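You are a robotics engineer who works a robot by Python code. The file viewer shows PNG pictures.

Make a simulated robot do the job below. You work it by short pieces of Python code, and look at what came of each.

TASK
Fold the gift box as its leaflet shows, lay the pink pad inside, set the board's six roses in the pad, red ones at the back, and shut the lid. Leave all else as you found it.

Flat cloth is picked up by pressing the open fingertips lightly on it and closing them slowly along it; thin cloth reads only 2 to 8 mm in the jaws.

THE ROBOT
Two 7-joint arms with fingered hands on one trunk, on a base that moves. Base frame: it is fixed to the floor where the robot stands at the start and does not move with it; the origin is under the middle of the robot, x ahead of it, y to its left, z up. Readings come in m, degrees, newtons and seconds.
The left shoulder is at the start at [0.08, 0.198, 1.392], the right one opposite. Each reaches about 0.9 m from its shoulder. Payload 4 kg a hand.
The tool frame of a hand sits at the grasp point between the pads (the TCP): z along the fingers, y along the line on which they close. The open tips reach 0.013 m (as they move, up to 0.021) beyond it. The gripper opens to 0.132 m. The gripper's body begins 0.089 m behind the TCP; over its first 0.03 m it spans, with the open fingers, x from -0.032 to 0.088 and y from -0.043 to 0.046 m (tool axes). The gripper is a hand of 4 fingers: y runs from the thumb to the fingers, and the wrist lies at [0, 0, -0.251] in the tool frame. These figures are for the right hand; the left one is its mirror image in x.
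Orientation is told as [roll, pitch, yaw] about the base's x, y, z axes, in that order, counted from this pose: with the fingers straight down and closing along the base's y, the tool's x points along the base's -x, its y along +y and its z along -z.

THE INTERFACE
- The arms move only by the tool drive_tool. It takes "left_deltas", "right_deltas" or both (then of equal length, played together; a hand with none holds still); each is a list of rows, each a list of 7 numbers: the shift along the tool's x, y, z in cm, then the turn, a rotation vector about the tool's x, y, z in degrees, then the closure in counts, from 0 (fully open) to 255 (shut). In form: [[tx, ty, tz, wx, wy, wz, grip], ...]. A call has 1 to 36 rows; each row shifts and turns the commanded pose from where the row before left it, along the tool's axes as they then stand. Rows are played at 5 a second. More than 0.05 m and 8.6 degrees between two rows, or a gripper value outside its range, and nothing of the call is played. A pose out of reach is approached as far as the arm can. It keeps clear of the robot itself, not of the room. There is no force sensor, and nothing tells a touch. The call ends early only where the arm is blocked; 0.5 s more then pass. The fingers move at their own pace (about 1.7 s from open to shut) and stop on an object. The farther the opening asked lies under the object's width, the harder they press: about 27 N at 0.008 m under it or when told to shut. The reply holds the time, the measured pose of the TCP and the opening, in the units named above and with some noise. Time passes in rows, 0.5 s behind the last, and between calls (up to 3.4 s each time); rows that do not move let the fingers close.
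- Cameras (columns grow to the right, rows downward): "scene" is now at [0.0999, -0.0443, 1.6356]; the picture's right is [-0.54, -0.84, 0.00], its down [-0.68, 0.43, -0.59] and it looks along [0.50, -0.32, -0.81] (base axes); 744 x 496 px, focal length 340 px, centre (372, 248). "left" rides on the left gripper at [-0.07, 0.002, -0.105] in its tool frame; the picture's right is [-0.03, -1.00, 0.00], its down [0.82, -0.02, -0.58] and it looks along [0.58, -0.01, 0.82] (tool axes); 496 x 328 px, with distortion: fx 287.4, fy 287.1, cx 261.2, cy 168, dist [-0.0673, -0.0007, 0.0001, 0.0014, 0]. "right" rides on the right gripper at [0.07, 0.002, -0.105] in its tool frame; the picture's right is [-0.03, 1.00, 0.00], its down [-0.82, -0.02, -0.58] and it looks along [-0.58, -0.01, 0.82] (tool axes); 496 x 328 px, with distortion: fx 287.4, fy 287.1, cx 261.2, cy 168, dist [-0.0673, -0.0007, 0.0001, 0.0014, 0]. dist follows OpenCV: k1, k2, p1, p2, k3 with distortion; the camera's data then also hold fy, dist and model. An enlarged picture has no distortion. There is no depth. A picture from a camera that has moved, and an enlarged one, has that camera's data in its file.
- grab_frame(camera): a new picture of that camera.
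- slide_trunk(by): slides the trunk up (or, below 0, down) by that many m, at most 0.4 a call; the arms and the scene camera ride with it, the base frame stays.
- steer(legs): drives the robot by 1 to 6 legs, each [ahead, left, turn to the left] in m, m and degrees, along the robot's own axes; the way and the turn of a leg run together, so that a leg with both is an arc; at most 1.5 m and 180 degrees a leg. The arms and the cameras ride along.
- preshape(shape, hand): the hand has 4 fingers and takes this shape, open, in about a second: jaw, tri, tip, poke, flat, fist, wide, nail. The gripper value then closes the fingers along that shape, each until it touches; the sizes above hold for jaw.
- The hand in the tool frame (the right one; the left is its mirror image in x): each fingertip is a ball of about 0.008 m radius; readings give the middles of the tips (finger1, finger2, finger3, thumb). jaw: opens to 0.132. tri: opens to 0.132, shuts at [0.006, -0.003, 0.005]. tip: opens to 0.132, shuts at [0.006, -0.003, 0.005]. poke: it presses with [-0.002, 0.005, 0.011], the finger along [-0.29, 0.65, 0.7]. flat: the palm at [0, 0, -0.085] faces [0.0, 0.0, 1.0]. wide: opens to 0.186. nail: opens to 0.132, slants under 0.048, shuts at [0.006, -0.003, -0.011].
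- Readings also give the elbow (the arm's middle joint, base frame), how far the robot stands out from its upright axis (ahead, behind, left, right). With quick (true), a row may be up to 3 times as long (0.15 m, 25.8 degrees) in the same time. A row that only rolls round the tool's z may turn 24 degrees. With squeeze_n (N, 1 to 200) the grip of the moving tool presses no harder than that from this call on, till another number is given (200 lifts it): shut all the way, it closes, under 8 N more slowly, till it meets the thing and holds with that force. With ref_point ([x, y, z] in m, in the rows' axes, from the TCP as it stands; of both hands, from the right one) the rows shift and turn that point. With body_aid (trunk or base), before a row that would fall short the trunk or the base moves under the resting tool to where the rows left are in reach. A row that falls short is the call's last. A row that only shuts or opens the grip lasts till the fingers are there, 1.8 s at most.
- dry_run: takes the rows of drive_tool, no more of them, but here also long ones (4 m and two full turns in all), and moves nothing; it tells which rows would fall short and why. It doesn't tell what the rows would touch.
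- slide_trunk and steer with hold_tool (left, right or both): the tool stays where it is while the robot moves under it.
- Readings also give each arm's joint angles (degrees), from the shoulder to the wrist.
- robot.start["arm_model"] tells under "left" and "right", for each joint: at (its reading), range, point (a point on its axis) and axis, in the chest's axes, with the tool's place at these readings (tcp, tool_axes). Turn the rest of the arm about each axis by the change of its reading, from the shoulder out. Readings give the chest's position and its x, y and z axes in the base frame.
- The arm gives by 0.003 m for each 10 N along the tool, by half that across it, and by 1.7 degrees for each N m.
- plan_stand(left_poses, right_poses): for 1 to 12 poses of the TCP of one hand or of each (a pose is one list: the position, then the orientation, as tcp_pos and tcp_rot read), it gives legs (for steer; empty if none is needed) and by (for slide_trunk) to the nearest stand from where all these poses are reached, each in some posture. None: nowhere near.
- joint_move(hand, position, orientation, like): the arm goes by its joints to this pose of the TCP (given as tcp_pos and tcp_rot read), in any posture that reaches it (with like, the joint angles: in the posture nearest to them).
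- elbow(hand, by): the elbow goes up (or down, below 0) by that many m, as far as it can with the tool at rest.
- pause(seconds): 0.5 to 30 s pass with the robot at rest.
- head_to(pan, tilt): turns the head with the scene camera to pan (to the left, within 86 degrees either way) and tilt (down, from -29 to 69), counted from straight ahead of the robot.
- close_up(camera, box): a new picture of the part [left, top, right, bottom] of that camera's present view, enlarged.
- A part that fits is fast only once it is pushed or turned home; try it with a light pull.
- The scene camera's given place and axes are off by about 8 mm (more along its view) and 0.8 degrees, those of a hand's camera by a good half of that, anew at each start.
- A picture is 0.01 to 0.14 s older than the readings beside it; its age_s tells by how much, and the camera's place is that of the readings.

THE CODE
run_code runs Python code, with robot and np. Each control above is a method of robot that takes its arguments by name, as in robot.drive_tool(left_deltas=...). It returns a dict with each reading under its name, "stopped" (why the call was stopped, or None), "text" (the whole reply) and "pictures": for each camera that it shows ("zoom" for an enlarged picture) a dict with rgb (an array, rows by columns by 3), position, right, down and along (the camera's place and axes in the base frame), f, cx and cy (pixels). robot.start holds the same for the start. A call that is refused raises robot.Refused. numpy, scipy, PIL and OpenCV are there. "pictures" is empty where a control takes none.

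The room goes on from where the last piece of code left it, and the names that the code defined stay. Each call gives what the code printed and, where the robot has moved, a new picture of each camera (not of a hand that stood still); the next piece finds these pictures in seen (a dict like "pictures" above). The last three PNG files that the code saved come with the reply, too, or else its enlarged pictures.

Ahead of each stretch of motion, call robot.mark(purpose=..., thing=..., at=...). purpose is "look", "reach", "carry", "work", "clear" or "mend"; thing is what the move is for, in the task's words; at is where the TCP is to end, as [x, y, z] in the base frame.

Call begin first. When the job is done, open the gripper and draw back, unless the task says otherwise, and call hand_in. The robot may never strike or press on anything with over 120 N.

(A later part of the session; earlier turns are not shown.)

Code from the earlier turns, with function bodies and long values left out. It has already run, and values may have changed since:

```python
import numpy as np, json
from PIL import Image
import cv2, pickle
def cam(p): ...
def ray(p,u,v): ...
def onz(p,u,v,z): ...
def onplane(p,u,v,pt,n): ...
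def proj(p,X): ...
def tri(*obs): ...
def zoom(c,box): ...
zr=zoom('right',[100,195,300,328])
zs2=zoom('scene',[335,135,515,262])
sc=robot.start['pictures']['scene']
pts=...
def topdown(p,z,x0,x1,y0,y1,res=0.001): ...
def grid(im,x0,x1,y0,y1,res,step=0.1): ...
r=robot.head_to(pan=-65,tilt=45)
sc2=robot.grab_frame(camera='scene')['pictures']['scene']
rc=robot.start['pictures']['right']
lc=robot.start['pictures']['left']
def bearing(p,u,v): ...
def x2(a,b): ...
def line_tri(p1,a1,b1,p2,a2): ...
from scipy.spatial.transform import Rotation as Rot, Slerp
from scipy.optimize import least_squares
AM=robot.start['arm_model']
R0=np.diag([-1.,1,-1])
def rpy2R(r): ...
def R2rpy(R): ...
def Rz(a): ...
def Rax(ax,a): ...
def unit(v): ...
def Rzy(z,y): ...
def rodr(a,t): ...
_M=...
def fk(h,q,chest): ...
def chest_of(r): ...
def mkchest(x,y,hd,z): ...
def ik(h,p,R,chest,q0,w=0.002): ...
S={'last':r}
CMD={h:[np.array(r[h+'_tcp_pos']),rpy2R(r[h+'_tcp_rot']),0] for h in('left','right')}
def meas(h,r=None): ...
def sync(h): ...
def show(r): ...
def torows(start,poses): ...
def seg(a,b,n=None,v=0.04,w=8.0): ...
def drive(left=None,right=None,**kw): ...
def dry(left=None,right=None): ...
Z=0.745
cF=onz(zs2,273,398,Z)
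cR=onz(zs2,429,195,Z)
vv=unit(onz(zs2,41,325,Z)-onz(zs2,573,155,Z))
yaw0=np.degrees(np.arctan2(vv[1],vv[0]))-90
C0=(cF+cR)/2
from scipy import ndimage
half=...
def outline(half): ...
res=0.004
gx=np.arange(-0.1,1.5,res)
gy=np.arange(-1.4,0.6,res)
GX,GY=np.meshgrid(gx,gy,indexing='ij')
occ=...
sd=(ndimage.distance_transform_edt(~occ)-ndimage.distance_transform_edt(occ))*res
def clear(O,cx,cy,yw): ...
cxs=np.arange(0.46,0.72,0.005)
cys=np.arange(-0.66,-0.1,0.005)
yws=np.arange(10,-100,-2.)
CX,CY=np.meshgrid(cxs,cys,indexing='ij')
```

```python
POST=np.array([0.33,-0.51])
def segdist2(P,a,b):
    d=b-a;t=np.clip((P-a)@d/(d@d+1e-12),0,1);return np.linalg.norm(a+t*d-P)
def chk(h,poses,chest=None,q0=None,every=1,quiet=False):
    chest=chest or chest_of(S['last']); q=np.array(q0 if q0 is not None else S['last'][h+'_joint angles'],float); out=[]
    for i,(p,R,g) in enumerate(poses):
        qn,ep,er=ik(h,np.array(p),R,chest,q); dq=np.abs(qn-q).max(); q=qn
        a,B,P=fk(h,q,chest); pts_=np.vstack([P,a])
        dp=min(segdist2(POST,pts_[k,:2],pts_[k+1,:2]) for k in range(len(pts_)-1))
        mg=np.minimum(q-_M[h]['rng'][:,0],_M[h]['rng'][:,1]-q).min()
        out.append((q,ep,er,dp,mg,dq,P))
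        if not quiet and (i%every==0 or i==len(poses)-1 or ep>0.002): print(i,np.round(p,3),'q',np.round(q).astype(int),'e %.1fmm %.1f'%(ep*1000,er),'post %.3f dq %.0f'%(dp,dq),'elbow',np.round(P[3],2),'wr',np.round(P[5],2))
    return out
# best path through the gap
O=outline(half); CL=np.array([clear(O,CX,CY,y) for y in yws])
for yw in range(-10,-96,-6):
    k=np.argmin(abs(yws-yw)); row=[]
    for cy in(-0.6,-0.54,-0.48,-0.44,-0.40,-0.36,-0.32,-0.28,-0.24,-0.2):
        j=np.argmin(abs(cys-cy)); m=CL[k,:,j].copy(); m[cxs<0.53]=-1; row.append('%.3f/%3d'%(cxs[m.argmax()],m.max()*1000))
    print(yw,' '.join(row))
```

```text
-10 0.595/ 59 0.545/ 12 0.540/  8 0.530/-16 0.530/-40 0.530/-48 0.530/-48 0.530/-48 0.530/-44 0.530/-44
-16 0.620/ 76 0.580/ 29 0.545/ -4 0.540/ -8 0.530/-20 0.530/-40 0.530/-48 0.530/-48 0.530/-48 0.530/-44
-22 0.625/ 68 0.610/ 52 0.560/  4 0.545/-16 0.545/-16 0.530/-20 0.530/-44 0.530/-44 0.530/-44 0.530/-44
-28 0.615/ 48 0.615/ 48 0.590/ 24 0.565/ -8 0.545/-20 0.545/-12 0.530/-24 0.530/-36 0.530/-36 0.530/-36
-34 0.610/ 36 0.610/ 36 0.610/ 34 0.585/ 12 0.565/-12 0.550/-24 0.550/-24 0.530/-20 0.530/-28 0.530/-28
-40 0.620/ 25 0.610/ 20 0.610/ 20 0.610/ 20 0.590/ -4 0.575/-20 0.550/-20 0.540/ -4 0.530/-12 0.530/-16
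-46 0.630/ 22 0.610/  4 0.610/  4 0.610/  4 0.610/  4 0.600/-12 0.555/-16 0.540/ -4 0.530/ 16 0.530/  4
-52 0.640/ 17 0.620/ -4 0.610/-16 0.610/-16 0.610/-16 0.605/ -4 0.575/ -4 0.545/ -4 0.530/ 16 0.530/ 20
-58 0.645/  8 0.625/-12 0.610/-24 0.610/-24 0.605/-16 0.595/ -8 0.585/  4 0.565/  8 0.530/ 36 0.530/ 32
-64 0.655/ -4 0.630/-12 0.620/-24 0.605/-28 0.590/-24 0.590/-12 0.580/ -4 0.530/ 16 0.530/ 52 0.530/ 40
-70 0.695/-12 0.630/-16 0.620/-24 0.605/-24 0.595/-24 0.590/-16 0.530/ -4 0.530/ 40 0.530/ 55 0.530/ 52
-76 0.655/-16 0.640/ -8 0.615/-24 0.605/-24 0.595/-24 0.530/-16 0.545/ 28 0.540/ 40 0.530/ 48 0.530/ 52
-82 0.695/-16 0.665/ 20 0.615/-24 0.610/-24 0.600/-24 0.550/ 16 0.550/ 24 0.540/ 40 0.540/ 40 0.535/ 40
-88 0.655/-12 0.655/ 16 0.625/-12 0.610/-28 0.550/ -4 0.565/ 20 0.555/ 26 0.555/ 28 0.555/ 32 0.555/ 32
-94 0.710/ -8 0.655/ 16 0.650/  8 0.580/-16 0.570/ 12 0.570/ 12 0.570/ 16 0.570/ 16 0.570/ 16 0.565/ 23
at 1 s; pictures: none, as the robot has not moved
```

```python
ZT=0.745
def rod(az,slope,roll=0):
    # fingers point along azimuth az (deg), slope deg below the horizontal; camera on top for roll=0 (hand specific below)
    z=np.array([np.cos(np.radians(az))*np.cos(np.radians(slope)),np.sin(np.radians(az))*np.cos(np.radians(slope)),-np.sin(np.radians(slope))])
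    y=np.array([-np.sin(np.radians(az)),np.cos(np.radians(az)),0])
    return Rzy(z,y)@Rz(roll)
print(rod(-90,35))
for st in[(0.15,-0.05,0,1.2),(0.15,-0.05,0,1.25),(0.12,-0.06,0,1.2)]:
    ch=mkchest(*st); print(st)
    rp=[(np.array([0.46,-0.39,0.9]),rpy2R([0,0,20]),0),(np.array([0.6,-0.5,0.85]),rpy2R([0,0,50]),0),(np.array([0.69,-0.61,0.76]),rpy2R([0,0,81]),0),(np.array([0.53,-0.53,0.76]),rpy2R([0,0,88]),0),(np.array([0.53,-0.53,0.76]),rpy2R([0,-16,0])@R0@rpy2R([0,0,88]),0),(np.array([0.54,-0.25,0.76]),rpy2R([0,0,88]),0)]
    chk('right',rp,ch)
    lp=[(np.array([0.6,-0.2,0.9]),rpy2R([0,0,-40]),0),(np.array([0.5,-0.25,0.85]),rod(-90,60),0),(np.array([0.42,-0.43,0.72]),rod(-90,30),0),(np.array([0.45,-0.45,0.78]),rod(-90,35),0),(np.array([0.67,-0.42,0.77]),rod(-90,30),0),(np.array([0.64,-0.44,0.8]),rod(-90,30),0)]
    chk('left',lp,ch)
```

```text
[[-0.      1.      0.    ]
 [ 0.5736  0.     -0.8192]
 [-0.8192  0.     -0.5736]]
(0.15, -0.05, 0, 1.2)
0 [ 0.46 -0.39  0.9 ] q [ 32 -61  94  89 107 163 -35] e 21.5mm 4.2 post 0.171 dq 32 elbow [ 0.21 -0.23  1.  ] wr [ 0.44 -0.38  1.13]
1 [ 0.6  -0.5   0.85] q [ 34  -4  72  46 115 154 -59] e 0.0mm 0.0 post 0.160 dq 57 elbow [ 0.36 -0.34  1.01] wr [ 0.6 -0.5  1.1]
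2 [ 0.69 -0.61  0.76] q [ 38  43  23  26 144 111 -65] e 0.0mm 0.0 post 0.144 dq 50 elbow [ 0.45 -0.42  1.04] wr [ 0.69 -0.61  1.01]
3 [ 0.53 -0.53  0.76] q [ 43 -14  64  57 129 136 -92] e 0.0mm 0.0 post 0.122 dq 57 elbow [ 0.31 -0.32  0.96] wr [ 0.53 -0.53  1.01]
4 [ 0.53 -0.53  0.76] q [ 51 -22  59  72 150 123 -88] e 0.0mm 0.0 post 0.088 dq 21 elbow [ 0.27 -0.3   0.93] wr [ 0.46 -0.53  1.  ]
5 [ 0.54 -0.25  0.76] q [  1 -37  67  80 124 143 -55] e 0.0mm 0.0 post 0.262 dq 50 elbow [ 0.24 -0.25  0.94] wr [ 0.54 -0.25  1.01]
0 [ 0.6 -0.2  0.9] q [ -43   17   62   38  109  160 -158] e 0.0mm 0.0 post 0.411 dq 61 elbow [ 0.39 -0.    1.04] wr [ 0.6  -0.2   1.15]
1 [ 0.5  -0.25  0.85] q [ -45  -11   53   80  158  123 -170] e 0.0mm 0.0 post 0.311 dq 49 elbow [0.3  0.07 0.94] wr [ 0.5  -0.12  1.07]
2 [ 0.42 -0.43  0.72] q [ -76   15  -12   92  163   44 -104] e 34.3mm 15.5 post 0.093 dq 80 elbow [0.25 0.06 0.87] wr [ 0.32 -0.23  0.86]
3 [ 0.45 -0.45  0.78] q [ -71   25  -12   97  163   73 -124] e 30.3mm 13.9 post 0.112 dq 29 elbow [0.28 0.01 0.89] wr [ 0.37 -0.27  0.96]
4 [ 0.67 -0.42  0.77] q [ -55   38  -12   80  163   72 -134] e 63.6mm 29.0 post 0.292 dq 17 elbow [ 0.35 -0.02  0.93] wr [ 0.53 -0.27  0.98]
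5 [ 0.64 -0.44  0.8 ] q [ -57   39  -12   84  163   76 -134] e 58.2mm 26.0 post 0.266 dq 4 elbow [ 0.34 -0.03  0.94] wr [ 0.51 -0.28  1.01]
(0.15, -0.05, 0, 1.25)
0 [ 0.46 -0.39  0.9 ] q [ 32 -58  93  82 109 160 -33] e 0.0mm 0.0 post 0.171 dq 31 elbow [ 0.22 -0.24  1.04] wr [ 0.46 -0.39  1.15]
1 [ 0.6  -0.5   0.85] q [ 34  -5  65  49 125 142 -49] e 0.0mm 0.0 post 0.160 dq 53 elbow [ 0.35 -0.33  1.03] wr [ 0.6 -0.5  1.1]
2 [ 0.69 -0.61  0.76] q [ 38  49  11  23 150  99 -60] e 0.0mm 0.0 post 0.144 dq 55 elbow [ 0.46 -0.43  1.09] wr [ 0.69 -0.61  1.01]
3 [ 0.53 -0.53  0.76] q [ 43  -9  49  63 134 129 -87] e 0.0mm 0.0 post 0.122 dq 58 elbow [ 0.31 -0.32  0.98] wr [ 0.53 -0.53  1.01]
4 [ 0.53 -0.53  0.76] q [ 51 -17  46  76 154 115 -85] e 0.0mm 0.0 post 0.088 dq 20 elbow [ 0.27 -0.29  0.96] wr [ 0.46 -0.53  1.  ]
5 [ 0.54 -0.25  0.76] q [  1 -30  51  85 130 135 -49] e 0.0mm 0.0 post 0.262 dq 50 elbow [ 0.24 -0.25  0.96] wr [ 0.54 -0.25  1.01]
0 [ 0.6 -0.2  0.9] q [ -43   19   43   54  111  159 -156] e 0.0mm 0.0 post 0.411 dq 43 elbow [ 0.39 -0.    1.05] wr [ 0.6  -0.2   1.15]
1 [ 0.5  -0.25  0.85] q [ -45   -5   35   88  161  118 -168] e 0.0mm 0.0 post 0.311 dq 51 elbow [0.3  0.08 0.96] wr [ 0.5  -0.12  1.07]
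2 [ 0.42 -0.43  0.72] q [-76  23 -25  82 163  22 -92] e 35.1mm 15.5 post 0.090 dq 95 elbow [0.25 0.06 0.93] wr [ 0.32 -0.23  0.84]
3 [ 0.45 -0.45  0.78] q [ -73   23  -12   89  163   59 -116] e 32.7mm 15.6 post 0.107 dq 37 elbow [0.27 0.02 0.94] wr [ 0.36 -0.27  0.96]
4 [ 0.67 -0.42  0.77] q [ -58   37  -12   66  163   45 -116] e 58.6mm 31.2 post 0.273 dq 23 elbow [ 0.34 -0.02  0.98] wr [ 0.5  -0.28  0.94]
5 [ 0.64 -0.44  0.8 ] q [ -59   36  -12   75  163   59 -123] e 57.3mm 28.2 post 0.253 dq 14 elbow [ 0.33 -0.02  0.98] wr [ 0.49 -0.29  0.99]
(0.12, -0.06, 0, 1.2)
0 [ 0.46 -0.39  0.9 ] q [ 27 -55  94  83 107 163 -30] e 22.6mm 4.3 post 0.166 dq 32 elbow [ 0.2  -0.26  1.  ] wr [ 0.44 -0.38  1.13]
1 [ 0.6  -0.5   0.85] q [ 31   2  68  44 117 151 -54] e 0.0mm 0.0 post 0.148 dq 57 elbow [ 0.35 -0.35  1.01] wr [ 0.6 -0.5  1.1]
2 [ 0.69 -0.61  0.76] q [ 36  54  11  22 147 105 -60] e 0.0mm 0.0 post 0.129 dq 57 elbow [ 0.44 -0.43  1.06] wr [ 0.69 -0.61  1.01]
3 [ 0.53 -0.53  0.76] q [ 39  -8  59  56 128 137 -89] e 0.0mm 0.0 post 0.112 dq 62 elbow [ 0.3  -0.34  0.96] wr [ 0.53 -0.53  1.01]
4 [ 0.53 -0.53  0.76] q [ 46 -17  55  73 149 123 -84] e 0.0mm 0.0 post 0.080 dq 21 elbow [ 0.25 -0.31  0.93] wr [ 0.46 -0.53  1.  ]
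5 [ 0.54 -0.25  0.76] q [ -1 -29  64  76 123 144 -54] e 0.0mm 0.0 post 0.256 dq 47 elbow [ 0.24 -0.26  0.94] wr [ 0.54 -0.25  1.01]
0 [ 0.6 -0.2  0.9] q [ -40   23   55   39  110  159 -160] e 0.0mm 0.0 post 0.411 dq 54 elbow [ 0.38 -0.01  1.05] wr [ 0.6  -0.2   1.15]
1 [ 0.5  -0.25  0.85] q [ -41  -16   69   63  163  116 -171] e 1.4mm 0.5 post 0.309 dq 53 elbow [0.28 0.07 0.97] wr [ 0.5  -0.13  1.07]
2 [ 0.42 -0.43  0.72] q [ -74   15  -12   92  163   46 -107] e 38.8mm 17.6 post 0.089 dq 81 elbow [0.22 0.05 0.87] wr [ 0.31 -0.24  0.87]
3 [ 0.45 -0.45  0.78] q [ -68   26  -12   97  163   76 -127] e 34.0mm 15.5 post 0.110 dq 30 elbow [0.25 0.   0.9 ] wr [ 0.37 -0.27  0.97]
4 [ 0.67 -0.42  0.77] q [ -52   41  -12   78  163   74 -137] e 68.7mm 30.5 post 0.288 dq 19 elbow [ 0.33 -0.04  0.94] wr [ 0.52 -0.27  0.99]
5 [ 0.64 -0.44  0.8 ] q [ -54   41  -12   82  163   78 -137] e 63.0mm 27.6 post 0.262 dq 4 elbow [ 0.33 -0.04  0.94] wr [ 0.5  -0.28  1.02]
at 1 s; pictures: none, as the robot has not moved
```

```python
def ikm(h,p,R,chest,branch=-1,n=12,seed=0):
    rs=np.random.RandomState(seed); m=_M[h]; out=[]
    for i in range(n):
        w=p-R[:,2]*0.251; sh=chest[0]+chest[1]@m['pt'][1]; a=np.degrees(np.arctan2(*(chest[1].T@(w-sh))[[1,0]]))*(1 if h=='left' else -1)
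        q0=np.array([a,rs.uniform(-20,50),rs.uniform(10,60),rs.uniform(40,90),rs.uniform(-120,140),branch*rs.uniform(40,140),rs.uniform(-150,150)])
        q,ep,er=ik(h,p,R,chest,q0)
        if ep<0.001 and er<0.5 and np.sign(q[5])==branch: out.append(q)
    return out
for st in[(0.15,-0.05,0,1.2),(0.12,-0.05,0,1.22)]:
    ch=mkchest(*st); print(st)
    lp=[(np.array([0.42,-0.3,0.78]),rod(-80,40),0),(np.array([0.42,-0.43,0.72]),rod(-90,30),0),(np.array([0.45,-0.45,0.78]),rod(-90,35),0),(np.array([0.55,-0.25,0.82]),rod(-80,35),0),(np.array([0.67,-0.42,0.77]),rod(-80,30),0),(np.array([0.64,-0.44,0.8]),rod(-90,30),0),(np.array([0.55,-0.245,0.76]),rpy2R([0,0,-90]),0),(np.array([0.55,-0.245,0.76]),rpy2R([0,0,0]),0)]
    qs=ikm('left',lp[0][0],lp[0][1],ch); print(np.round(qs))
    chk('left',lp,ch,qs[0])
```

```text
(0.15, -0.05, 0, 1.2)
[[-59. -27.  41.  91.  38. -69.  85.]
 [-59. -26.  40.  92.  38. -69.  85.]
 [-59. -37.  60.  77.  37. -63.  80.]
 [-59. -19.  27. 100.  39. -73.  87.]
 [-59. -39.  64.  74.  37. -61.  79.]
 [-59. -37.  60.  77.  37. -63.  80.]
 [-59. -24.  36.  94.  38. -70.  85.]
 [-59. -10.  10. 111.  39. -75.  89.]]
0 [ 0.42 -0.3   0.78] q [-59 -27  41  91  38 -69  85] e 0.0mm 0.0 post 0.228 dq 0 elbow [0.23 0.15 0.9 ] wr [ 0.39 -0.11  0.94]
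1 [ 0.42 -0.43  0.72] q [-62   2  21  65  52 -45  53] e 0.0mm 0.0 post 0.120 dq 32 elbow [0.28 0.06 0.89] wr [ 0.42 -0.21  0.85]
2 [ 0.45 -0.45  0.78] q [-61   6  28  64  47 -60  68] e 0.0mm 0.0 post 0.134 dq 15 elbow [0.3  0.02 0.92] wr [ 0.45 -0.24  0.92]
3 [ 0.55 -0.25  0.82] q [-34 -17  39  88  62 -82  68] e 0.0mm 0.0 post 0.341 dq 26 elbow [0.27 0.12 0.9 ] wr [ 0.51 -0.05  0.96]
4 [ 0.67 -0.42  0.77] q [-41  35   8  41  65 -51  38] e 0.0mm 0.0 post 0.352 dq 52 elbow [ 0.41 -0.01  0.97] wr [ 0.63 -0.21  0.9 ]
5 [ 0.64 -0.44  0.8 ] q [-42  39   8  39  71 -61  37] e 0.0mm 0.0 post 0.318 dq 11 elbow [ 0.42 -0.02  0.98] wr [ 0.64 -0.22  0.93]
6 [ 0.55  -0.245  0.76 ] q [ -51   13   50   38   44 -125   95] e 0.0mm 0.0 post 0.344 dq 64 elbow [ 0.36 -0.01  0.99] wr [ 0.55 -0.25  1.01]
7 [ 0.55  -0.245  0.76 ] q [ -50   11   74    3   34 -105  171] e 6.4mm 2.2 post 0.349 dq 76 elbow [ 0.36 -0.01  1.06] wr [ 0.55 -0.24  1.01]
(0.12, -0.05, 0, 1.22)
[[-54. -23.  39.  86.  42. -67.  78.]
 [-54. -23.  38.  87.  42. -67.  78.]
 [-54. -32.  56.  73.  42. -62.  74.]
 [-54. -16.  26.  95.  42. -70.  80.]
 [-54. -36.  65.  65.  42. -59.  71.]
 [-54. -33.  58.  71.  42. -61.  73.]
 [-54. -21.  35.  89.  42. -68.  78.]
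 [-54.  -7.   8. 106.  43. -73.  82.]]
0 [ 0.42 -0.3   0.78] q [-54 -23  39  86  42 -67  78] e 0.0mm 0.0 post 0.228 dq 0 elbow [0.21 0.14 0.91] wr [ 0.39 -0.11  0.94]
1 [ 0.42 -0.43  0.72] q [-58   7  17  59  59 -44  43] e 0.0mm 0.0 post 0.120 dq 34 elbow [0.26 0.04 0.92] wr [ 0.42 -0.21  0.85]
2 [ 0.45 -0.45  0.78] q [-57  11  25  58  51 -58  60] e 0.0mm 0.0 post 0.134 dq 17 elbow [0.28 0.01 0.94] wr [ 0.45 -0.24  0.92]
3 [ 0.55 -0.25  0.82] q [-32 -12  36  81  64 -81  62] e 0.0mm 0.0 post 0.341 dq 26 elbow [0.26 0.11 0.92] wr [ 0.51 -0.05  0.96]
4 [ 0.67 -0.42  0.77] q [-39  59 -11  20  81 -43  13] e 0.9mm 0.1 post 0.351 dq 70 elbow [ 0.42 -0.04  1.05] wr [ 0.63 -0.21  0.9 ]
5 [ 0.64 -0.44  0.8 ] q [-40  63 -12  19  82 -53  14] e 1.0mm 0.1 post 0.317 dq 10 elbow [ 0.43 -0.05  1.07] wr [ 0.64 -0.22  0.93]
6 [ 0.55  -0.245  0.76 ] q [-48  86 -25   3  24 -83  72] e 39.2mm 6.1 post 0.341 dq 58 elbow [ 0.42 -0.1   1.16] wr [ 0.59 -0.29  1.  ]
7 [ 0.55  -0.245  0.76 ] q [-48  86 -25   3  24 -83 162] e 39.2mm 6.1 post 0.341 dq 90 elbow [ 0.42 -0.1   1.16] wr [ 0.59 -0.29  1.  ]
at 1 s; pictures: none, as the robot has not moved
```

```python
ch=chest_of(S['last'])
pL=np.array([0.33,-0.07,1.02]); RL=rod(-75,40)
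qs=ikm('left',pL,RL,ch); print(np.round(qs))
q1=qs[0]; q0=np.array(S['last']['left_joint angles'])
for t in np.linspace(0,1,11):
    a,B,P=fk('left',q0+(q1-q0)*t,ch); print(np.round(t,1),a,P[5])
```

```text
[[-23. -45.  45. 111.  66. -93.  69.]
 [-23. -47.  48. 109.  66. -93.  68.]
 [-23. -54.  59. 101.  65. -89.  64.]
 [-23. -34.  29. 121.  68. -98.  74.]
 [-23. -61.  69.  95.  64. -85.  60.]
 [-23. -57.  64.  98.  65. -87.  62.]
 [-23. -45.  46. 110.  66. -93.  69.]
 [-23. -51.  54. 105.  66. -90.  66.]]
0.0 [ 0.5269 -0.0385  0.935 ] [ 0.527  -0.0384  1.1863]
0.1 [0.5967 0.0305 0.9431] [ 0.5053 -0.0218  1.1713]
0.2 [0.6521 0.0769 0.9935] [ 0.482  -0.0049  1.1593]
0.3 [0.6815 0.091  1.0689] [0.4574 0.0121 1.1506]
0.4 [0.6797 0.0705 1.147 ] [0.4319 0.0288 1.1452]
0.5 [0.648  0.0222 1.2062] [0.4058 0.0452 1.1432]
0.6 [ 0.5931 -0.0395  1.2306] [0.3795 0.0611 1.1446]
0.7 [ 0.525  -0.0956  1.2142] [0.3535 0.0762 1.1492]
0.8 [ 0.4535 -0.1272  1.1625] [0.328  0.0905 1.157 ]
0.9 [ 0.3869 -0.1204  1.0907] [0.3034 0.1037 1.1679]
1.0 [ 0.33 -0.07  1.02] [0.2802 0.1159 1.1816]
at 1 s; pictures: none, as the robot has not moved
```

```python
PICS=[('start',robot.start['pictures'])]
robot.mark(purpose='reach',thing='gift box front wall',at=pL.tolist())
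r=robot.joint_move(hand='left',position=pL.tolist(),orientation=R2rpy(RL).tolist(),like=q1.tolist())
CMD['left']=[pL,RL,0]; show(r)
r=show(robot.head_to(pan=-35,tilt=52))
scA=robot.grab_frame(camera='scene')['pictures']['scene']
lcA=robot.grab_frame(camera='left')['pictures']['left']
uv=proj(scA,[[0.88,0.03,0.745],[0.88,-0.41,0.745],[1.05,0.03,1.0]]); print(uv)
zl=zoom('scene',[195,160,345,260])
zp=zoom('scene',[130,235,300,385])
Image.fromarray(zl['rgb']).save('a.png');Image.fromarray(zp['rgb']).save('b.png')
```

```text
t 5.9 stopped: stopped (right hand): the arm was blocked (arm near the robot's body); the commanded pose is now the measured one base [-0.0002, 0.0018, -0.2] chest z 1.3879
  left [ 0.3708 -0.1391  1.0826] [40.9, -69.7, -114.8] open 0.1318 | err mm [ 40.8 -69.1  62.6] deg 27.7 q [-26.3, -41.1, 45.0, 102.7, 75.0, -64.6, 37.1]
  right [ 0.3076 -0.3414  0.9676] [0.2, 0.1, 0.0] open 0.1319 | err mm [-1.   0.9 -0.9] deg 0.0 q [32.3, -43.2, 63.4, 95.2, 113.8, 155.1, -8.5]
t 7.2 stopped: None base [-0.0002, 0.0018, -0.2] chest z 1.3879
  left [ 0.3706 -0.1415  1.084 ] [41.3, -69.7, -115.0] open 0.1318 | err mm [ 40.6 -71.5  64. ] deg 27.8 q [-26.5, -41.1, 45.0, 102.6, 74.8, -64.3, 37.1]
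  right [ 0.3073 -0.3413  0.9677] [0.2, 0.1, 0.0] open 0.1319 | err mm [-1.3  1.  -0.8] deg 0.0 q [32.3, -43.2, 63.4, 95.2, 113.8, 155.1, -8.5]
[[209.248  272.1033]
 [329.9545 213.7837]
 [154.7492 179.9929]]
at 7 s; pictures: scene, left, a.png, b.png
```

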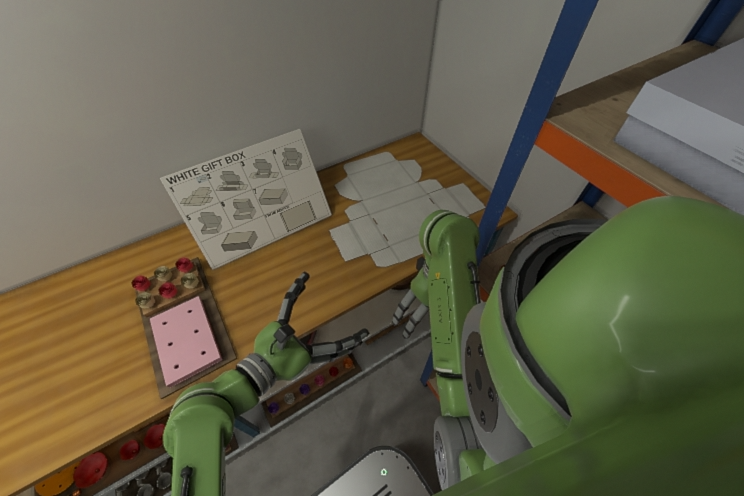

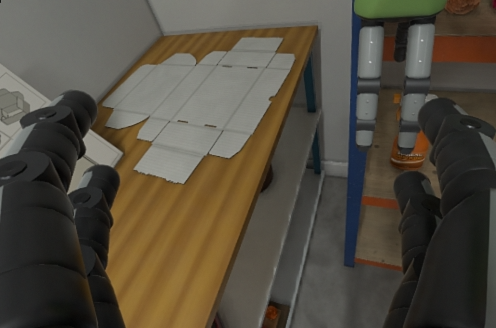

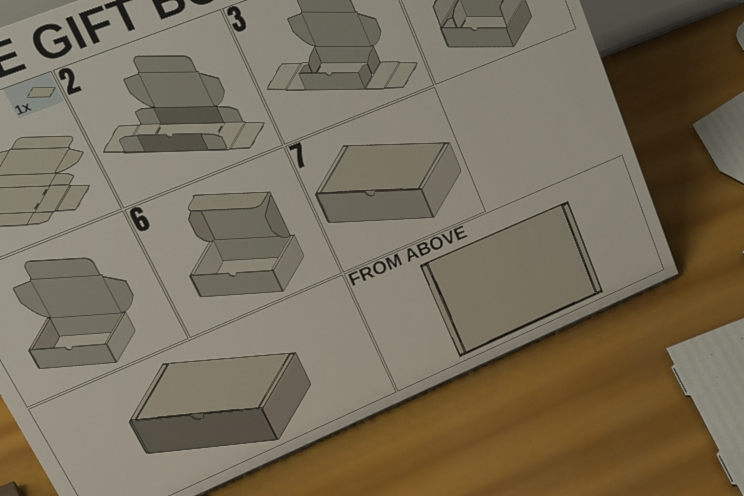

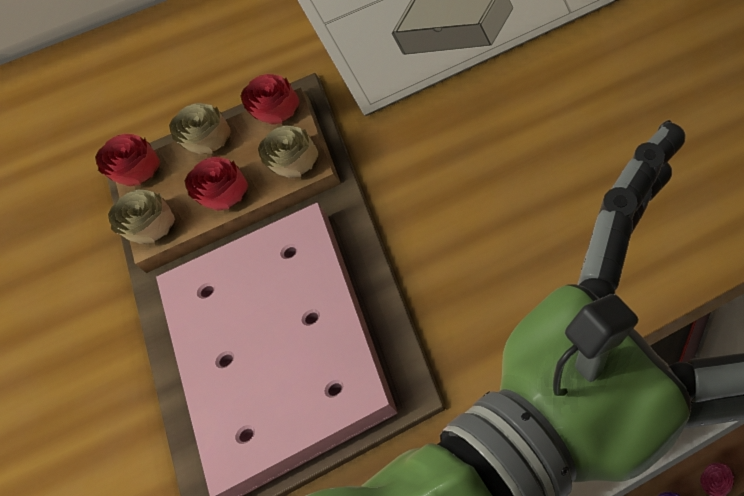

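```python
sync('left'); sync('right')
rA=S['last']
A1=zoom('left',[95,25,305,190])
A2=zoom('scene',[322,148,502,268])
A3=zoom('right',[100,195,300,328])
def sv(p,name,s=1):
    im=Image.fromarray(p['rgb']); im.resize((int(im.width*s),int(im.height*s)),Image.LANCZOS).save(name)
sv(A1,'a.png',2.5); sv(A2,'b.png',2); sv(A3,'c.png',2.5)
```

```text
at 7 s; pictures: a.png, b.png, c.png
```

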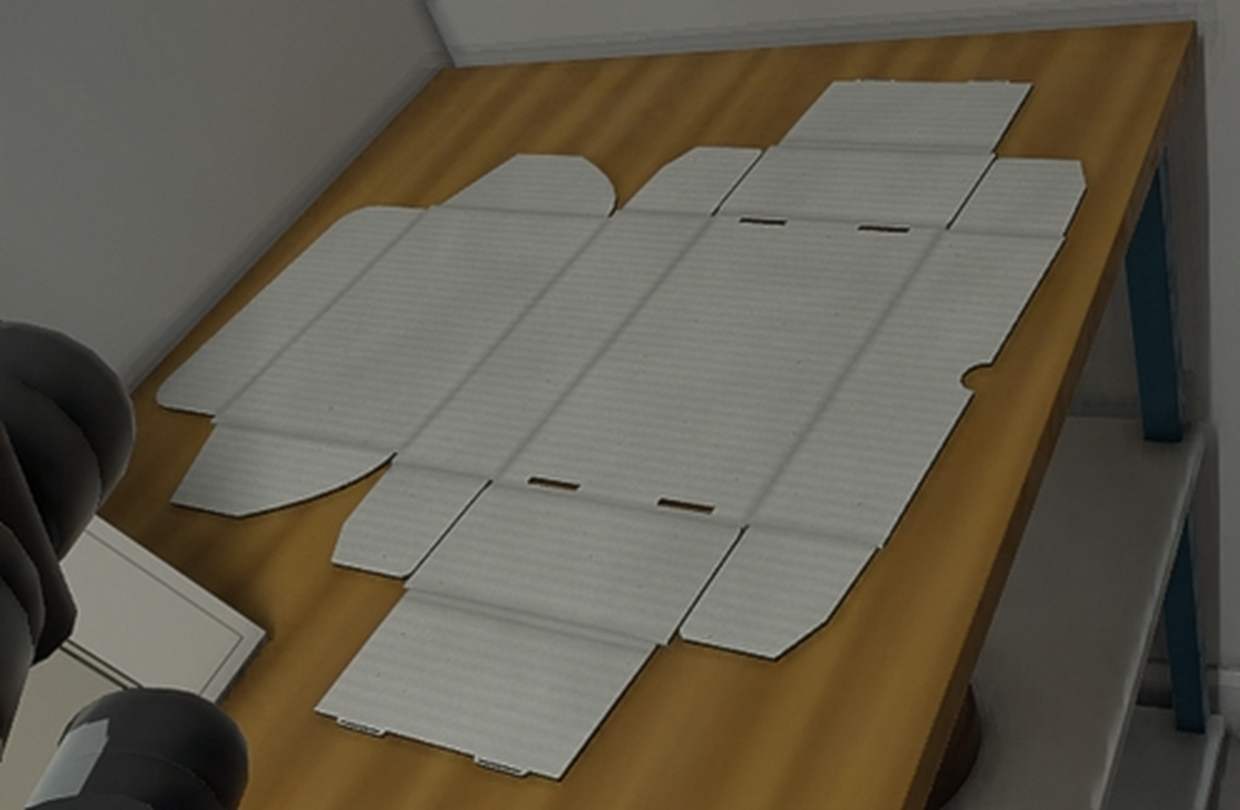

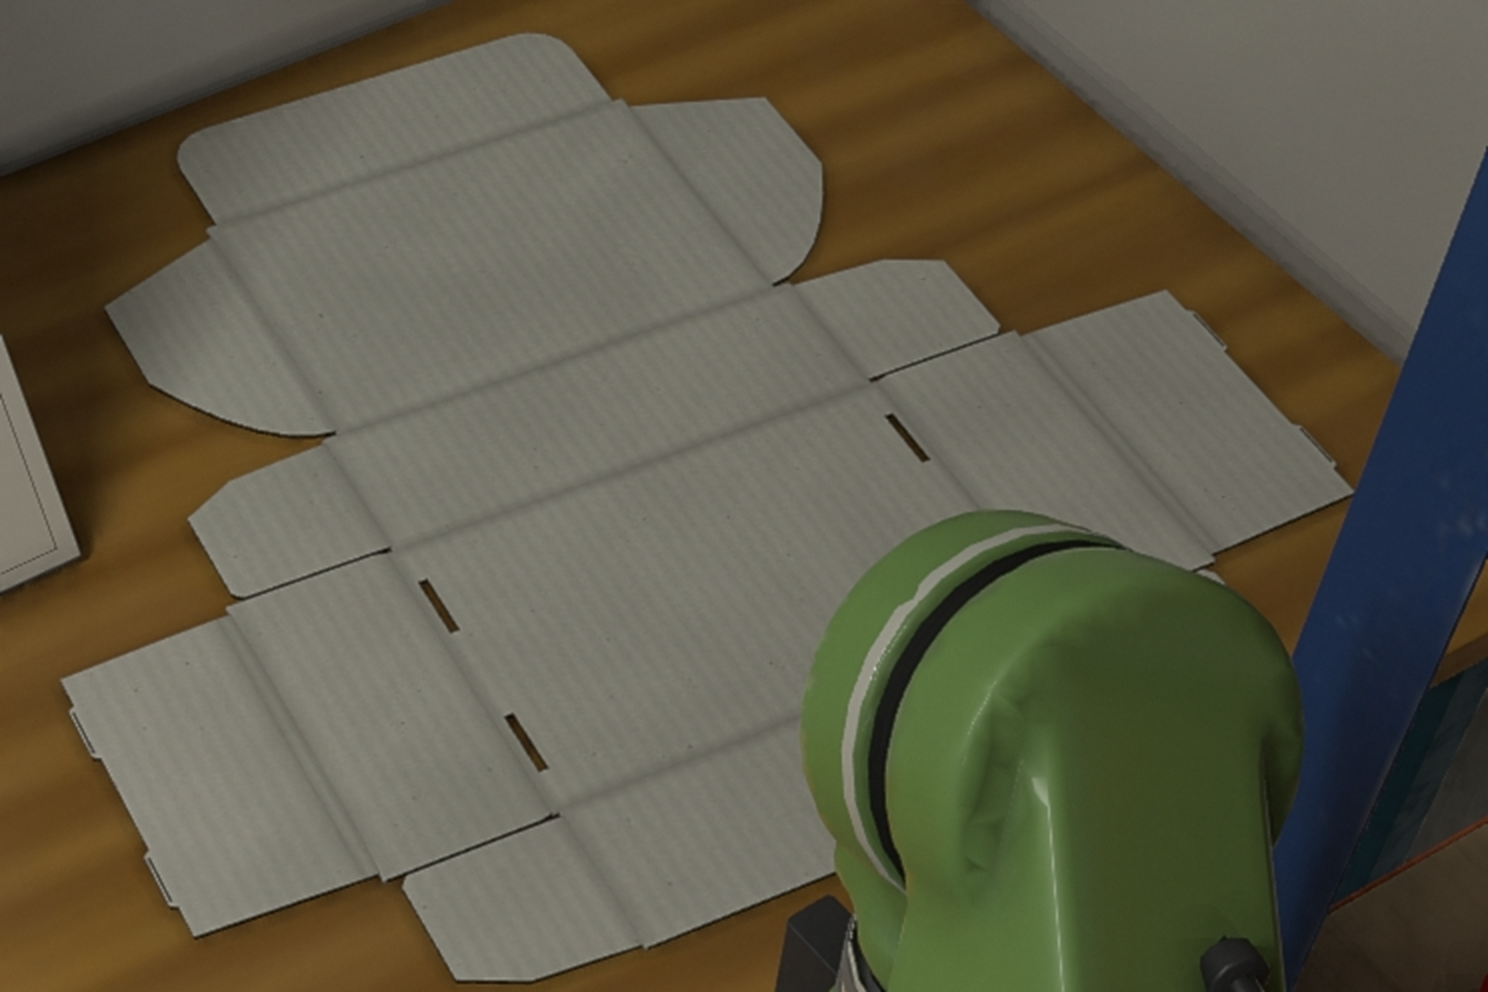

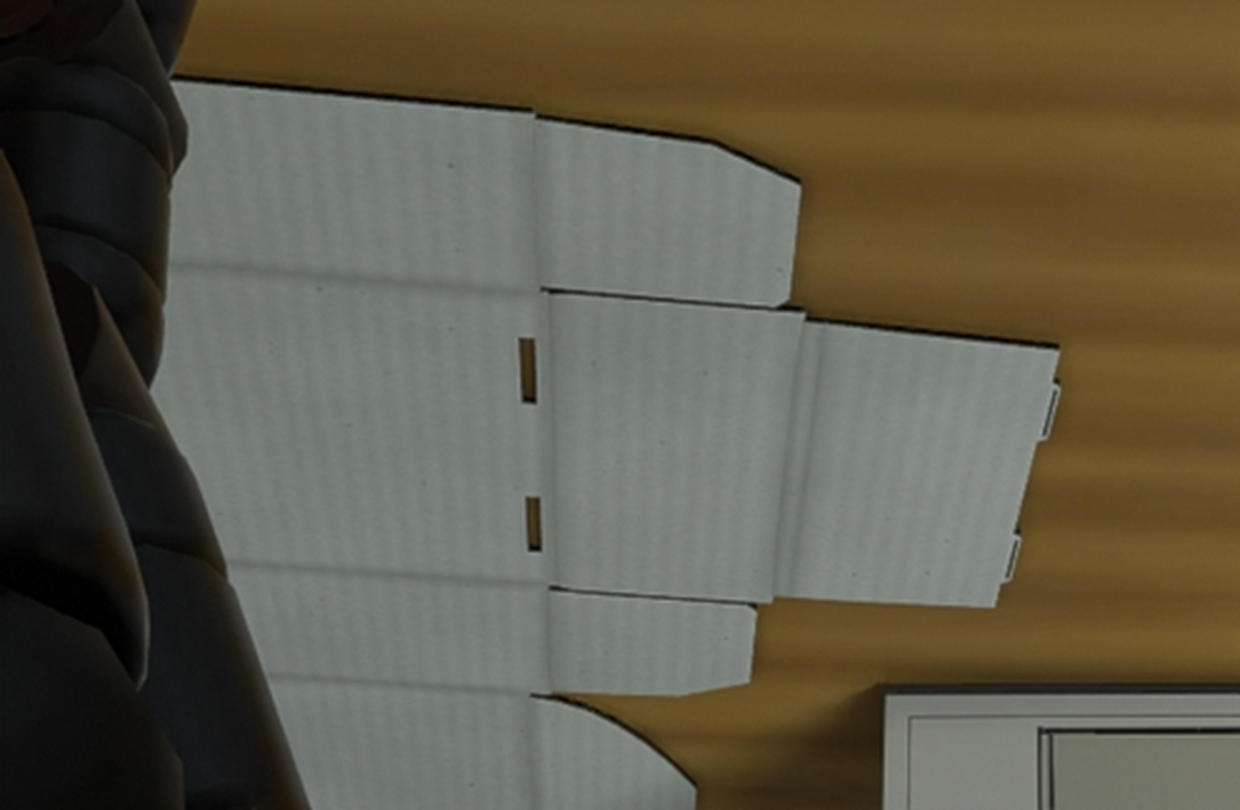

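```python
OBS=[]  # (picture, camera name, point name, u, v)
def addobs(p,camn,s,d):
    for k,(u,v) in d.items(): OBS.append((p,camn,k,(u+0.5)/s-0.5+0.5,(v+0.5)/s-0.5+0.5))
addobs(A1,'left',2.5,{'wingF L':(559,777),'wingB L':(315,710),'sideF L':(668,644),'sideB L':(404,586),'frontT L':(882,547),'earF2 L':(776,657),'earF3 L':(827,621),'earB2 L':(332,561),'earB3 L':(343,526),'lw1 L':(171,501),'lw2 L':(238,516),'lidT L':(211,421),'slotF L':(686,506),'slotB L':(553,484),'wingF R':(1032,83),'wingB R':(834,82),'sideF R':(996,152),'frontT R':(1066,234),'earF2 R':(1081,160),'earF3 R':(1086,188),'earB2 R':(697,147),'earB3 R':(659,170),'lw1 R':(519,154),'lw2 R':(583,156),'slotF R':(884,229),'slotB R':(763,221)})
addobs(A2,'scene',2,{'wingF L':(196,935),'wingB L':(61,681),'sideF L':(384,880),'sideB L':(226,608),'frontT L':(647,948),'earF2 L':(457,980),'earF3 L':(531,981),'earB2 L':(188,520),'earB3 L':(231,481),'lw1 L':(105,306),'lw2 L':(148,382),'lidT L':(207,231),'slotF L':(526,742),'slotB L':(439,606),'wingF R':(1353,490),'wingB R':(1166,291),'sideF R':(1214,562),'sideB R':(1017,331),'earB2 R':(944,261),'earB3 R':(884,260),'lw1 R':(765,97),'lw2 R':(822,165),'lidT R':(625,100),'slotB R':(908,438),'backT R':(790,284),'backT L':(322,440)})
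addobs(A3,'right',2.5,{'wingF L':(1058,350),'wingB L':(995,606),'sideF L':(805,314),'sideB L':(772,601),'frontT L':(535,114),'earF2 L':(800,185),'earF3 L':(713,146),'earB2 L':(750,682),'earB3 L':(683,695),'slotF L':(528,370),'slotB L':(533,524)})
names=sorted({o[2].split()[0] for o in OBS})
CAL={c:np.zeros(6) for c in('scene','left','right')}
def corr(p,e):
    B=np.stack([p['right'],p['down'],p['along']],1); B=Rot.from_matrix(B).as_matrix()
    q=dict(p); q['position']=np.array(p['position'])+B@e[:3]; B2=B@Rot.from_rotvec(e[3:]).as_matrix()
    q['right'],q['down'],q['along']=B2.T; return q
def C(p,c): return corr(p,CAL[c])
def BA(verbose=True):
    global BL,BPOSE
    pics=[]; 
    for o in OBS:
        if not any(o[0] is x for x in pics): pics.append(o[0])
    pid=[[i for i,x in enumerate(pics) if x is o[0]][0] for o in OBS]
    cams=['scene','left','right']; init=[]
    for n in names:
        o=[o for o in OBS if o[2].split()[0]==n][0]; X=Rz(-yaw0)@(onz(o[0],o[3],o[4],0.745)-C0); init+=[X[0],abs(X[1])]
    x0=np.r_[np.zeros(18),C0,yaw0,init,np.zeros(6*len(pics))]; k0=22+2*len(names)
    def f(x):
        res=[]; L={n:x[22+2*i:24+2*i] for i,n in enumerate(names)}; cc={}
        for o,i in zip(OBS,pid):
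            if i not in cc: ci=cams.index(o[1]); cc[i]=corr(o[0],x[6*ci:6*ci+6]+x[k0+6*i:k0+6*i+6])
            n,sd_=o[2].split(); X=x[18:21]+Rz(x[21])@np.array([L[n][0],L[n][1]*(1 if sd_=='L' else -1),0])
            res+=list((proj(cc[i],X)[0]-[o[3],o[4]])/0.7)
        pri=np.r_[x[0:3]/0.006,x[3:6]/np.radians(0.55),x[6:9]/0.0035,x[9:12]/np.radians(0.35),x[12:15]/0.0035,x[15:18]/np.radians(0.35)]
        pp=(x[k0:].reshape(-1,6)/np.r_[[0.0004]*3,[np.radians(0.07)]*3]).ravel()
        return np.r_[res,pri,pp,(L['wingF'][0]+L['wingB'][0])*1e4]
    s=least_squares(f,x0,x_scale='jac'); x=s.x; cov=np.linalg.pinv(s.jac.T@s.jac); sg=np.sqrt(np.diag(cov))
    for i,c in enumerate(cams):
        CAL[c]=x[6*i:6*i+6]; print(c,np.round(x[6*i:6*i+3]*1000,1),np.round(np.degrees(x[6*i+3:6*i+6]),2),'+-',np.round(sg[6*i:6*i+3]*1000,1),np.round(np.degrees(sg[6*i+3:6*i+6]),2))
    BPOSE=x[18:22]; BL={n:x[22+2*i:24+2*i] for i,n in enumerate(names)}
    print('pose',BPOSE,'+-',sg[18:22],'rms px',0.7*np.sqrt(np.mean(s.fun[:2*len(OBS)]**2)))
    if verbose:
        for n in names: print(n,BL[n])
BA()
ZT=BPOSE[2]-0.0025
a1=C(A1,'left'); la=C(lcA,'left'); sa=C(scA,'scene')
print('table FR',onz(a1,1194/2.5,21/2.5,ZT),'edge',onz(a1,893/2.5,808/2.5,ZT),'BR',onz(a1,442/2.5,69/2.5,ZT),'leaf',onz(a1,264/2.5,640/2.5,ZT),onz(C(A2,'scene'),40,279,ZT))
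print('edge',onz(C(lc,'left'),5,57,ZT),onz(C(lc,'left'),490,80,ZT),onz(C(rc,'right'),100,186,ZT),onz(C(rc,'right'),380,190,ZT))
print('post',x2(bearing(la,348,200),bearing(C(sc2,'scene'),322,120)),x2(bearing(la,357,200),bearing(C(sc2,'scene'),343,120)),onz(la,344,266,0),onz(la,355,266,0))
A4=zoom('left',[300,0,450,280]); sv(A4,'a.png',2)
```

```text
scene [-2.6 -2.6 -7. ] [-0.88 -0.12 -0.16] +- [3.4 3.1 5.1] [0.14 0.21 0.22]
left [ 1.6 -0.6  6.9] [-0.12 -0.17  0.18] +- [2.6 2.6 2.6] [0.12 0.18 0.2 ]
right [ 3.6  1.1 -2.6] [-0.32  0.25  0.11] +- [2.8 2.6 2.8] [0.18 0.22 0.22]
pose [ 0.6713 -0.6018  0.7633 -9.3456] +- [0.0053 0.0052 0.0052 0.249 ] rms px 0.38582820504951576
backT [0.1487 0.1177]
earB2 [0.1308 0.1889]
earB3 [0.1437 0.1643]
earF2 [-0.1314  0.1888]
earF3 [-0.1437  0.1643]
frontT [-0.1492  0.1179]
lidT [0.2965 0.1103]
lw1 [0.2688 0.1724]
lw2 [0.2143 0.173 ]
sideB [0.0771 0.194 ]
sideF [-0.0776  0.1936]
slotB [0.0402 0.1137]
slotF [-0.0405  0.1137]
wingB [0.07   0.2703]
wingF [-0.07    0.2698]
table FR [ 0.4687 -0.9251  0.7608] edge [ 0.5018 -0.3274  0.7608] BR [ 1.0471 -0.9536  0.7608] leaf [ 0.8425 -0.3865  0.7608] [ 0.8407 -0.3883  0.7608]
edge [0.5273 0.2071 0.7608] [ 0.5126 -0.2693  0.7608] [ 0.486  -0.5727  0.7608] [ 0.5047 -0.1701  0.7608]
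post [ 0.3464 -0.4877] [ 0.3234 -0.5099] [ 0.3483 -0.4907  0.    ] [ 0.3063 -0.4978  0.    ]
at 7 s; pictures: a.png
```

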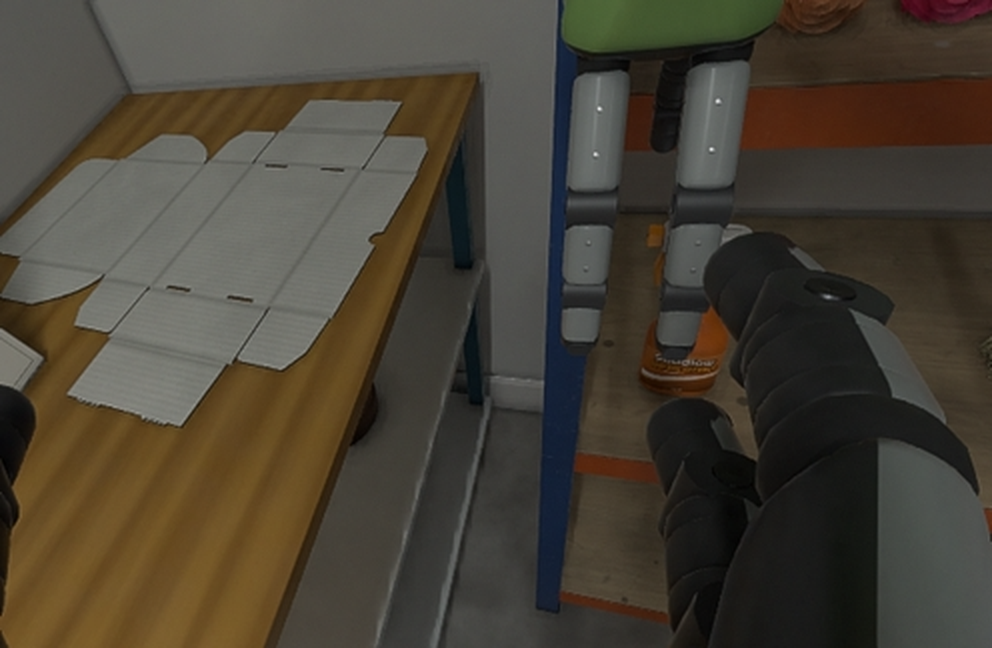

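```python
B1=zoom('left',[345,100,445,166]); B2=zoom('scene',[305,320,375,367]); B3=zoom('scene',[245,265,375,385])
print(proj(C(B1,'left'),meas('right')[0]+(meas('right')[1]@np.array(rA['right_fingertips']).T).T))
print(proj(C(B2,'scene'),meas('left')[0]+(meas('left')[1]@np.array(rA['left_fingertips']).T).T))
print(proj(C(B3,'scene'),meas('left')[0]+(meas('left')[1]@np.array(rA['left_fingertips']).T).T))
def dots(p,c,X,name,s=2,r=0.008):
    im=np.array(Image.fromarray(p['rgb']).resize((p['rgb'].shape[1]*s,p['rgb'].shape[0]*s),Image.LANCZOS)); q=C(p,c)
    for x,uv in zip(X,proj(q,X)):
        d=(x-q['position'])@q['along']
        if d>0.02: cv2.circle(im,(int(uv[0]*s),int(uv[1]*s)),max(2,int(r/d*q['f']*s)),(0,255,255),1)
    Image.fromarray(im).save(name)
def tips(h,r=None):
    r=r or S['last']; p,R=meas(h,r); return p+(R@np.array(r[h+'_fingertips']).T).T
dots(B1,'left',tips('right'),'a.png'); dots(B2,'scene',tips('left'),'b.png',1); dots(B3,'scene',tips('left'),'c.png',1)
```

```text
[[ 296.3342  210.5374]
 [  96.4942  200.2166]
 [ 120.3161 -207.3841]
 [ 273.5422 -215.2505]]
[[   5.8323 -459.3592]
 [ -32.5725 -356.6201]
 [ 568.1704  224.9097]
 [ 634.4763  133.2529]]
[[352.6139  47.3746]
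 [337.5718  87.6148]
 [572.8667 315.3844]
 [598.8369 279.4849]]
at 7 s; pictures: a.png, b.png, c.png
```

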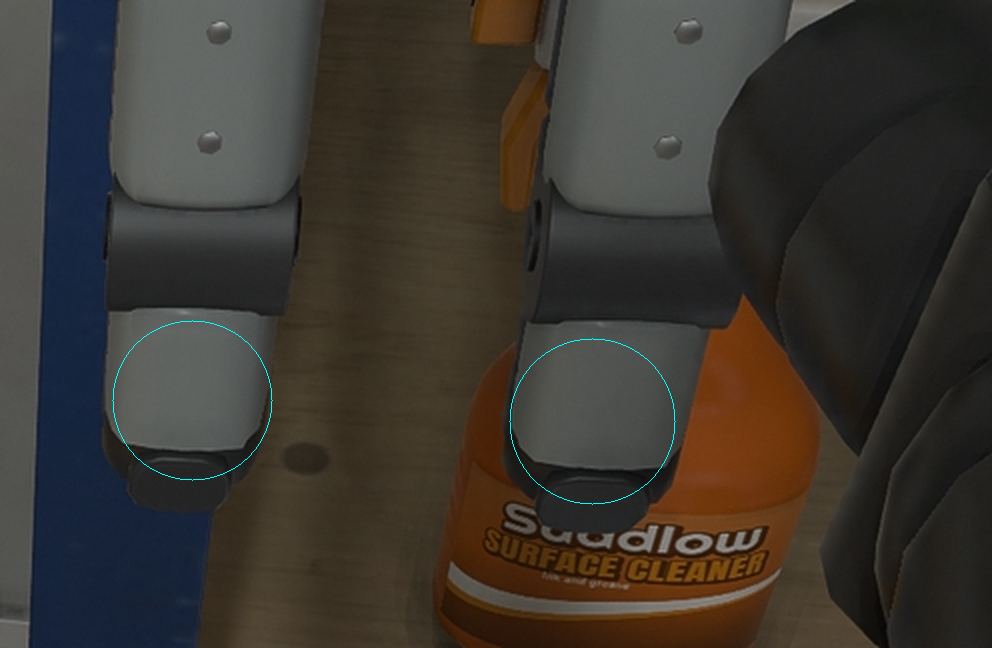

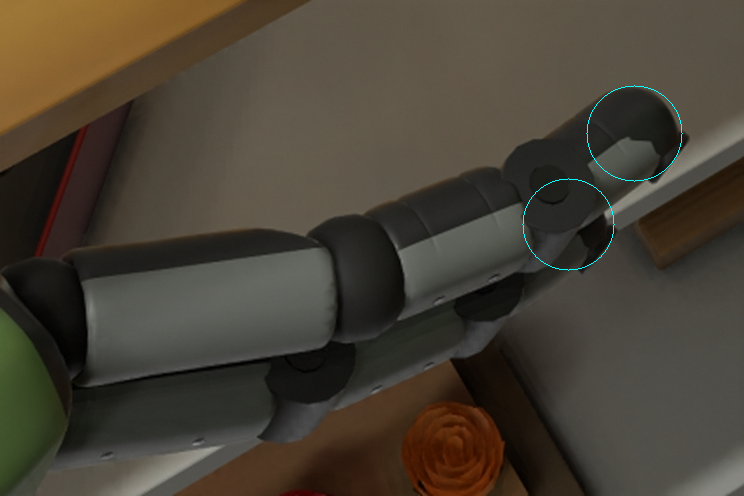

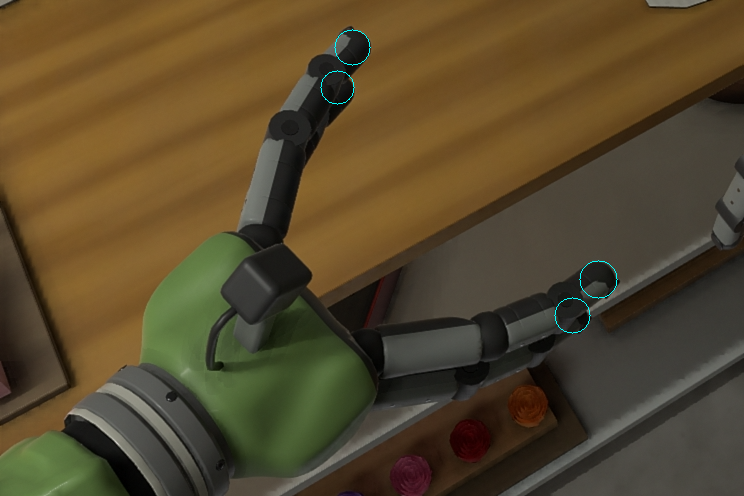

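```python
POST=np.array([0.348,-0.486])
robot.mark(purpose='reach',thing='gift box blank',at=[0.447,-0.381,0.83])
r=robot.steer(legs=[[0.14,-0.04,0]]); S['last']=r; sync('left'); sync('right'); show(r)
if not r['stopped']:
    r=robot.slide_trunk(by=-0.14); S['last']=r; sync('left'); sync('right'); show(r)
print(r['text'])
```

```text
t 9.2 stopped: None base [0.1366, -0.0391, -0.1] chest z 1.3902
  left [ 0.5095 -0.1813  1.0824] [40.9, -69.8, -114.8] open 0.1318 | err mm [0. 0. 0.] deg 0.0 q [-26.5, -41.1, 45.0, 102.6, 74.9, -64.4, 37.1]
  right [ 0.4473 -0.3799  0.9668] [0.1, 0.2, -0.1] open 0.1319 | err mm [0. 0. 0.] deg 0.0 q [32.3, -43.1, 63.4, 95.2, 113.8, 155.1, -8.5]
t 11.4 stopped: None base [0.1364, -0.0391, -0.1] chest z 1.2508
  left [ 0.5093 -0.1806  0.9442] [41.2, -69.8, -115.1] open 0.1318 | err mm [0. 0. 0.] deg 0.0 q [-26.4, -40.6, 44.0, 102.9, 75.0, -64.3, 36.8]
  right [ 0.4458 -0.3799  0.8282] [0.1, 0.1, -0.1] open 0.1319 | err mm [0. 0. 0.] deg 0.0 q [32.3, -42.5, 62.2, 95.6, 114.0, 154.9, -8.3]
time: 11.4
left_tcp_pos: [0.5093, -0.1806, 0.9442]
left_tcp_rot: [41.2, -69.8, -115.1]
left_opening: 0.1318
left_shape: jaw
left_fingertips: [[-0.0176, 0.0737, 0.0045], [0.017, 0.0742, 0.0051], [0.0187, -0.0743, 0.0053], [-0.0181, -0.074, 0.0046]]
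left_joint angles: [-26.4, -40.6, 44.0, 102.9, 75.0, -64.3, 36.8]
left_elbow: [0.1611, 0.1857, 0.956]
right_tcp_pos: [0.4458, -0.3799, 0.8282]
right_tcp_rot: [0.1, 0.1, -0.1]
right_opening: 0.1319
right_shape: jaw
right_fingertips: [[0.0179, 0.0739, 0.0054], [-0.0181, 0.0737, 0.0048], [-0.0179, -0.073, 0.0047], [0.0185, -0.0739, 0.0053]]
right_joint angles: [32.3, -42.5, 62.2, 95.6, 114.0, 154.9, -8.3]
right_elbow: [0.1987, -0.2259, 0.9812]
trunk travel left (down, up): [-0.658, 0.182]
robot x, y, heading: [0.1364, -0.0391, -0.1]
stands out: [0.456, 0.275, 0.322, 0.424]
chest position: [0.1395, -0.04, 1.2508]
chest axes: [[1.0, -0.0014, -0.0005], [0.0014, 1.0, 0.0004], [0.0005, -0.0004, 1.0]]
head pan, tilt: [-35.0, 52.1]
at 11 s; pictures: scene, right, left
```

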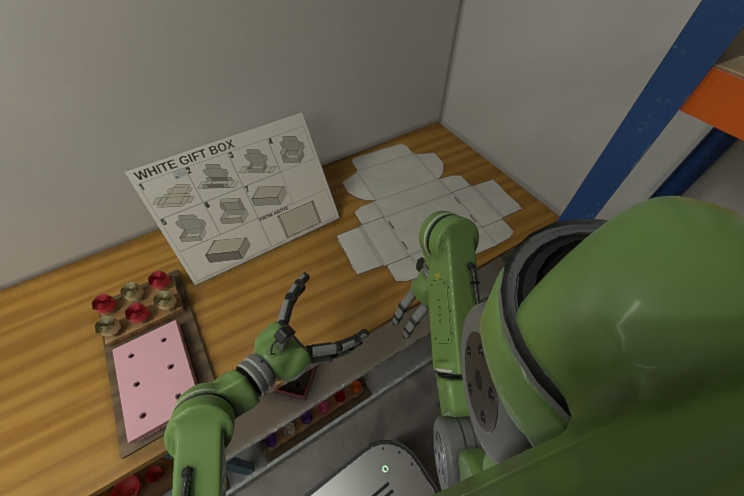

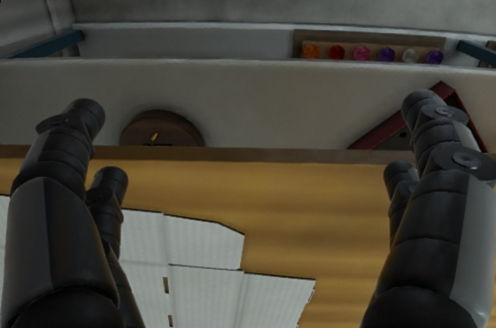

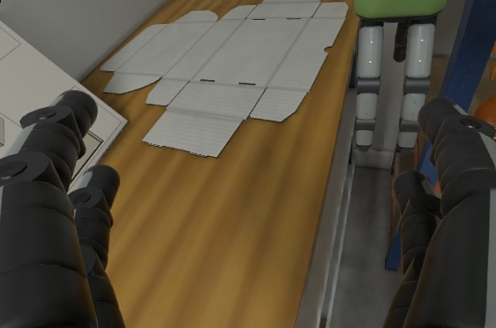

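```python
A5=zoom('left',[95,0,355,172]); A6=zoom('scene',[330,140,540,280]); A7=zoom('right',[120,195,330,328])
sv(A5,'a.png',2.5); sv(A6,'b.png',2); sv(A7,'c.png',2.5)
def bpt(n,s): return BPOSE[:3]+Rz(BPOSE[3])@np.array([BL[n][0],BL[n][1]*(1 if s=='L' else -1),0])
for p,c,s in((A5,'left',2.5),(A6,'scene',2),(A7,'right',2.5)):
    print({n+' '+sd_:tuple(int(x) for x in np.round(proj(C(p,c),bpt(n,sd_))[0]*s)) for n in('wingF','wingB','frontT','lw1') for sd_ in 'LR'})
```

```text
{'wingF L': (603, 747), 'wingF R': (1103, -30), 'wingB L': (262, 674), 'wingB R': (855, -14), 'frontT L': (1017, 453), 'frontT R': (1188, 110), 'lw1 L': (73, 447), 'lw1 R': (481, 80)}
{'wingF L': (197, 950), 'wingF R': (1363, 486), 'wingB L': (52, 681), 'wingB R': (1157, 283), 'frontT L': (668, 964), 'frontT R': (1191, 743), 'lw1 L': (88, 300), 'lw1 R': (741, 93)}
{'wingF L': (1155, 505), 'wingF R': (-2264, 246), 'wingB L': (1007, 855), 'wingB R': (-1607, 707), 'frontT L': (277, 116), 'frontT R': (-1522, -50), 'lw1 L': (551, 1141), 'lw1 R': (-696, 1090)}
at 11 s; pictures: a.png, b.png, c.png
```

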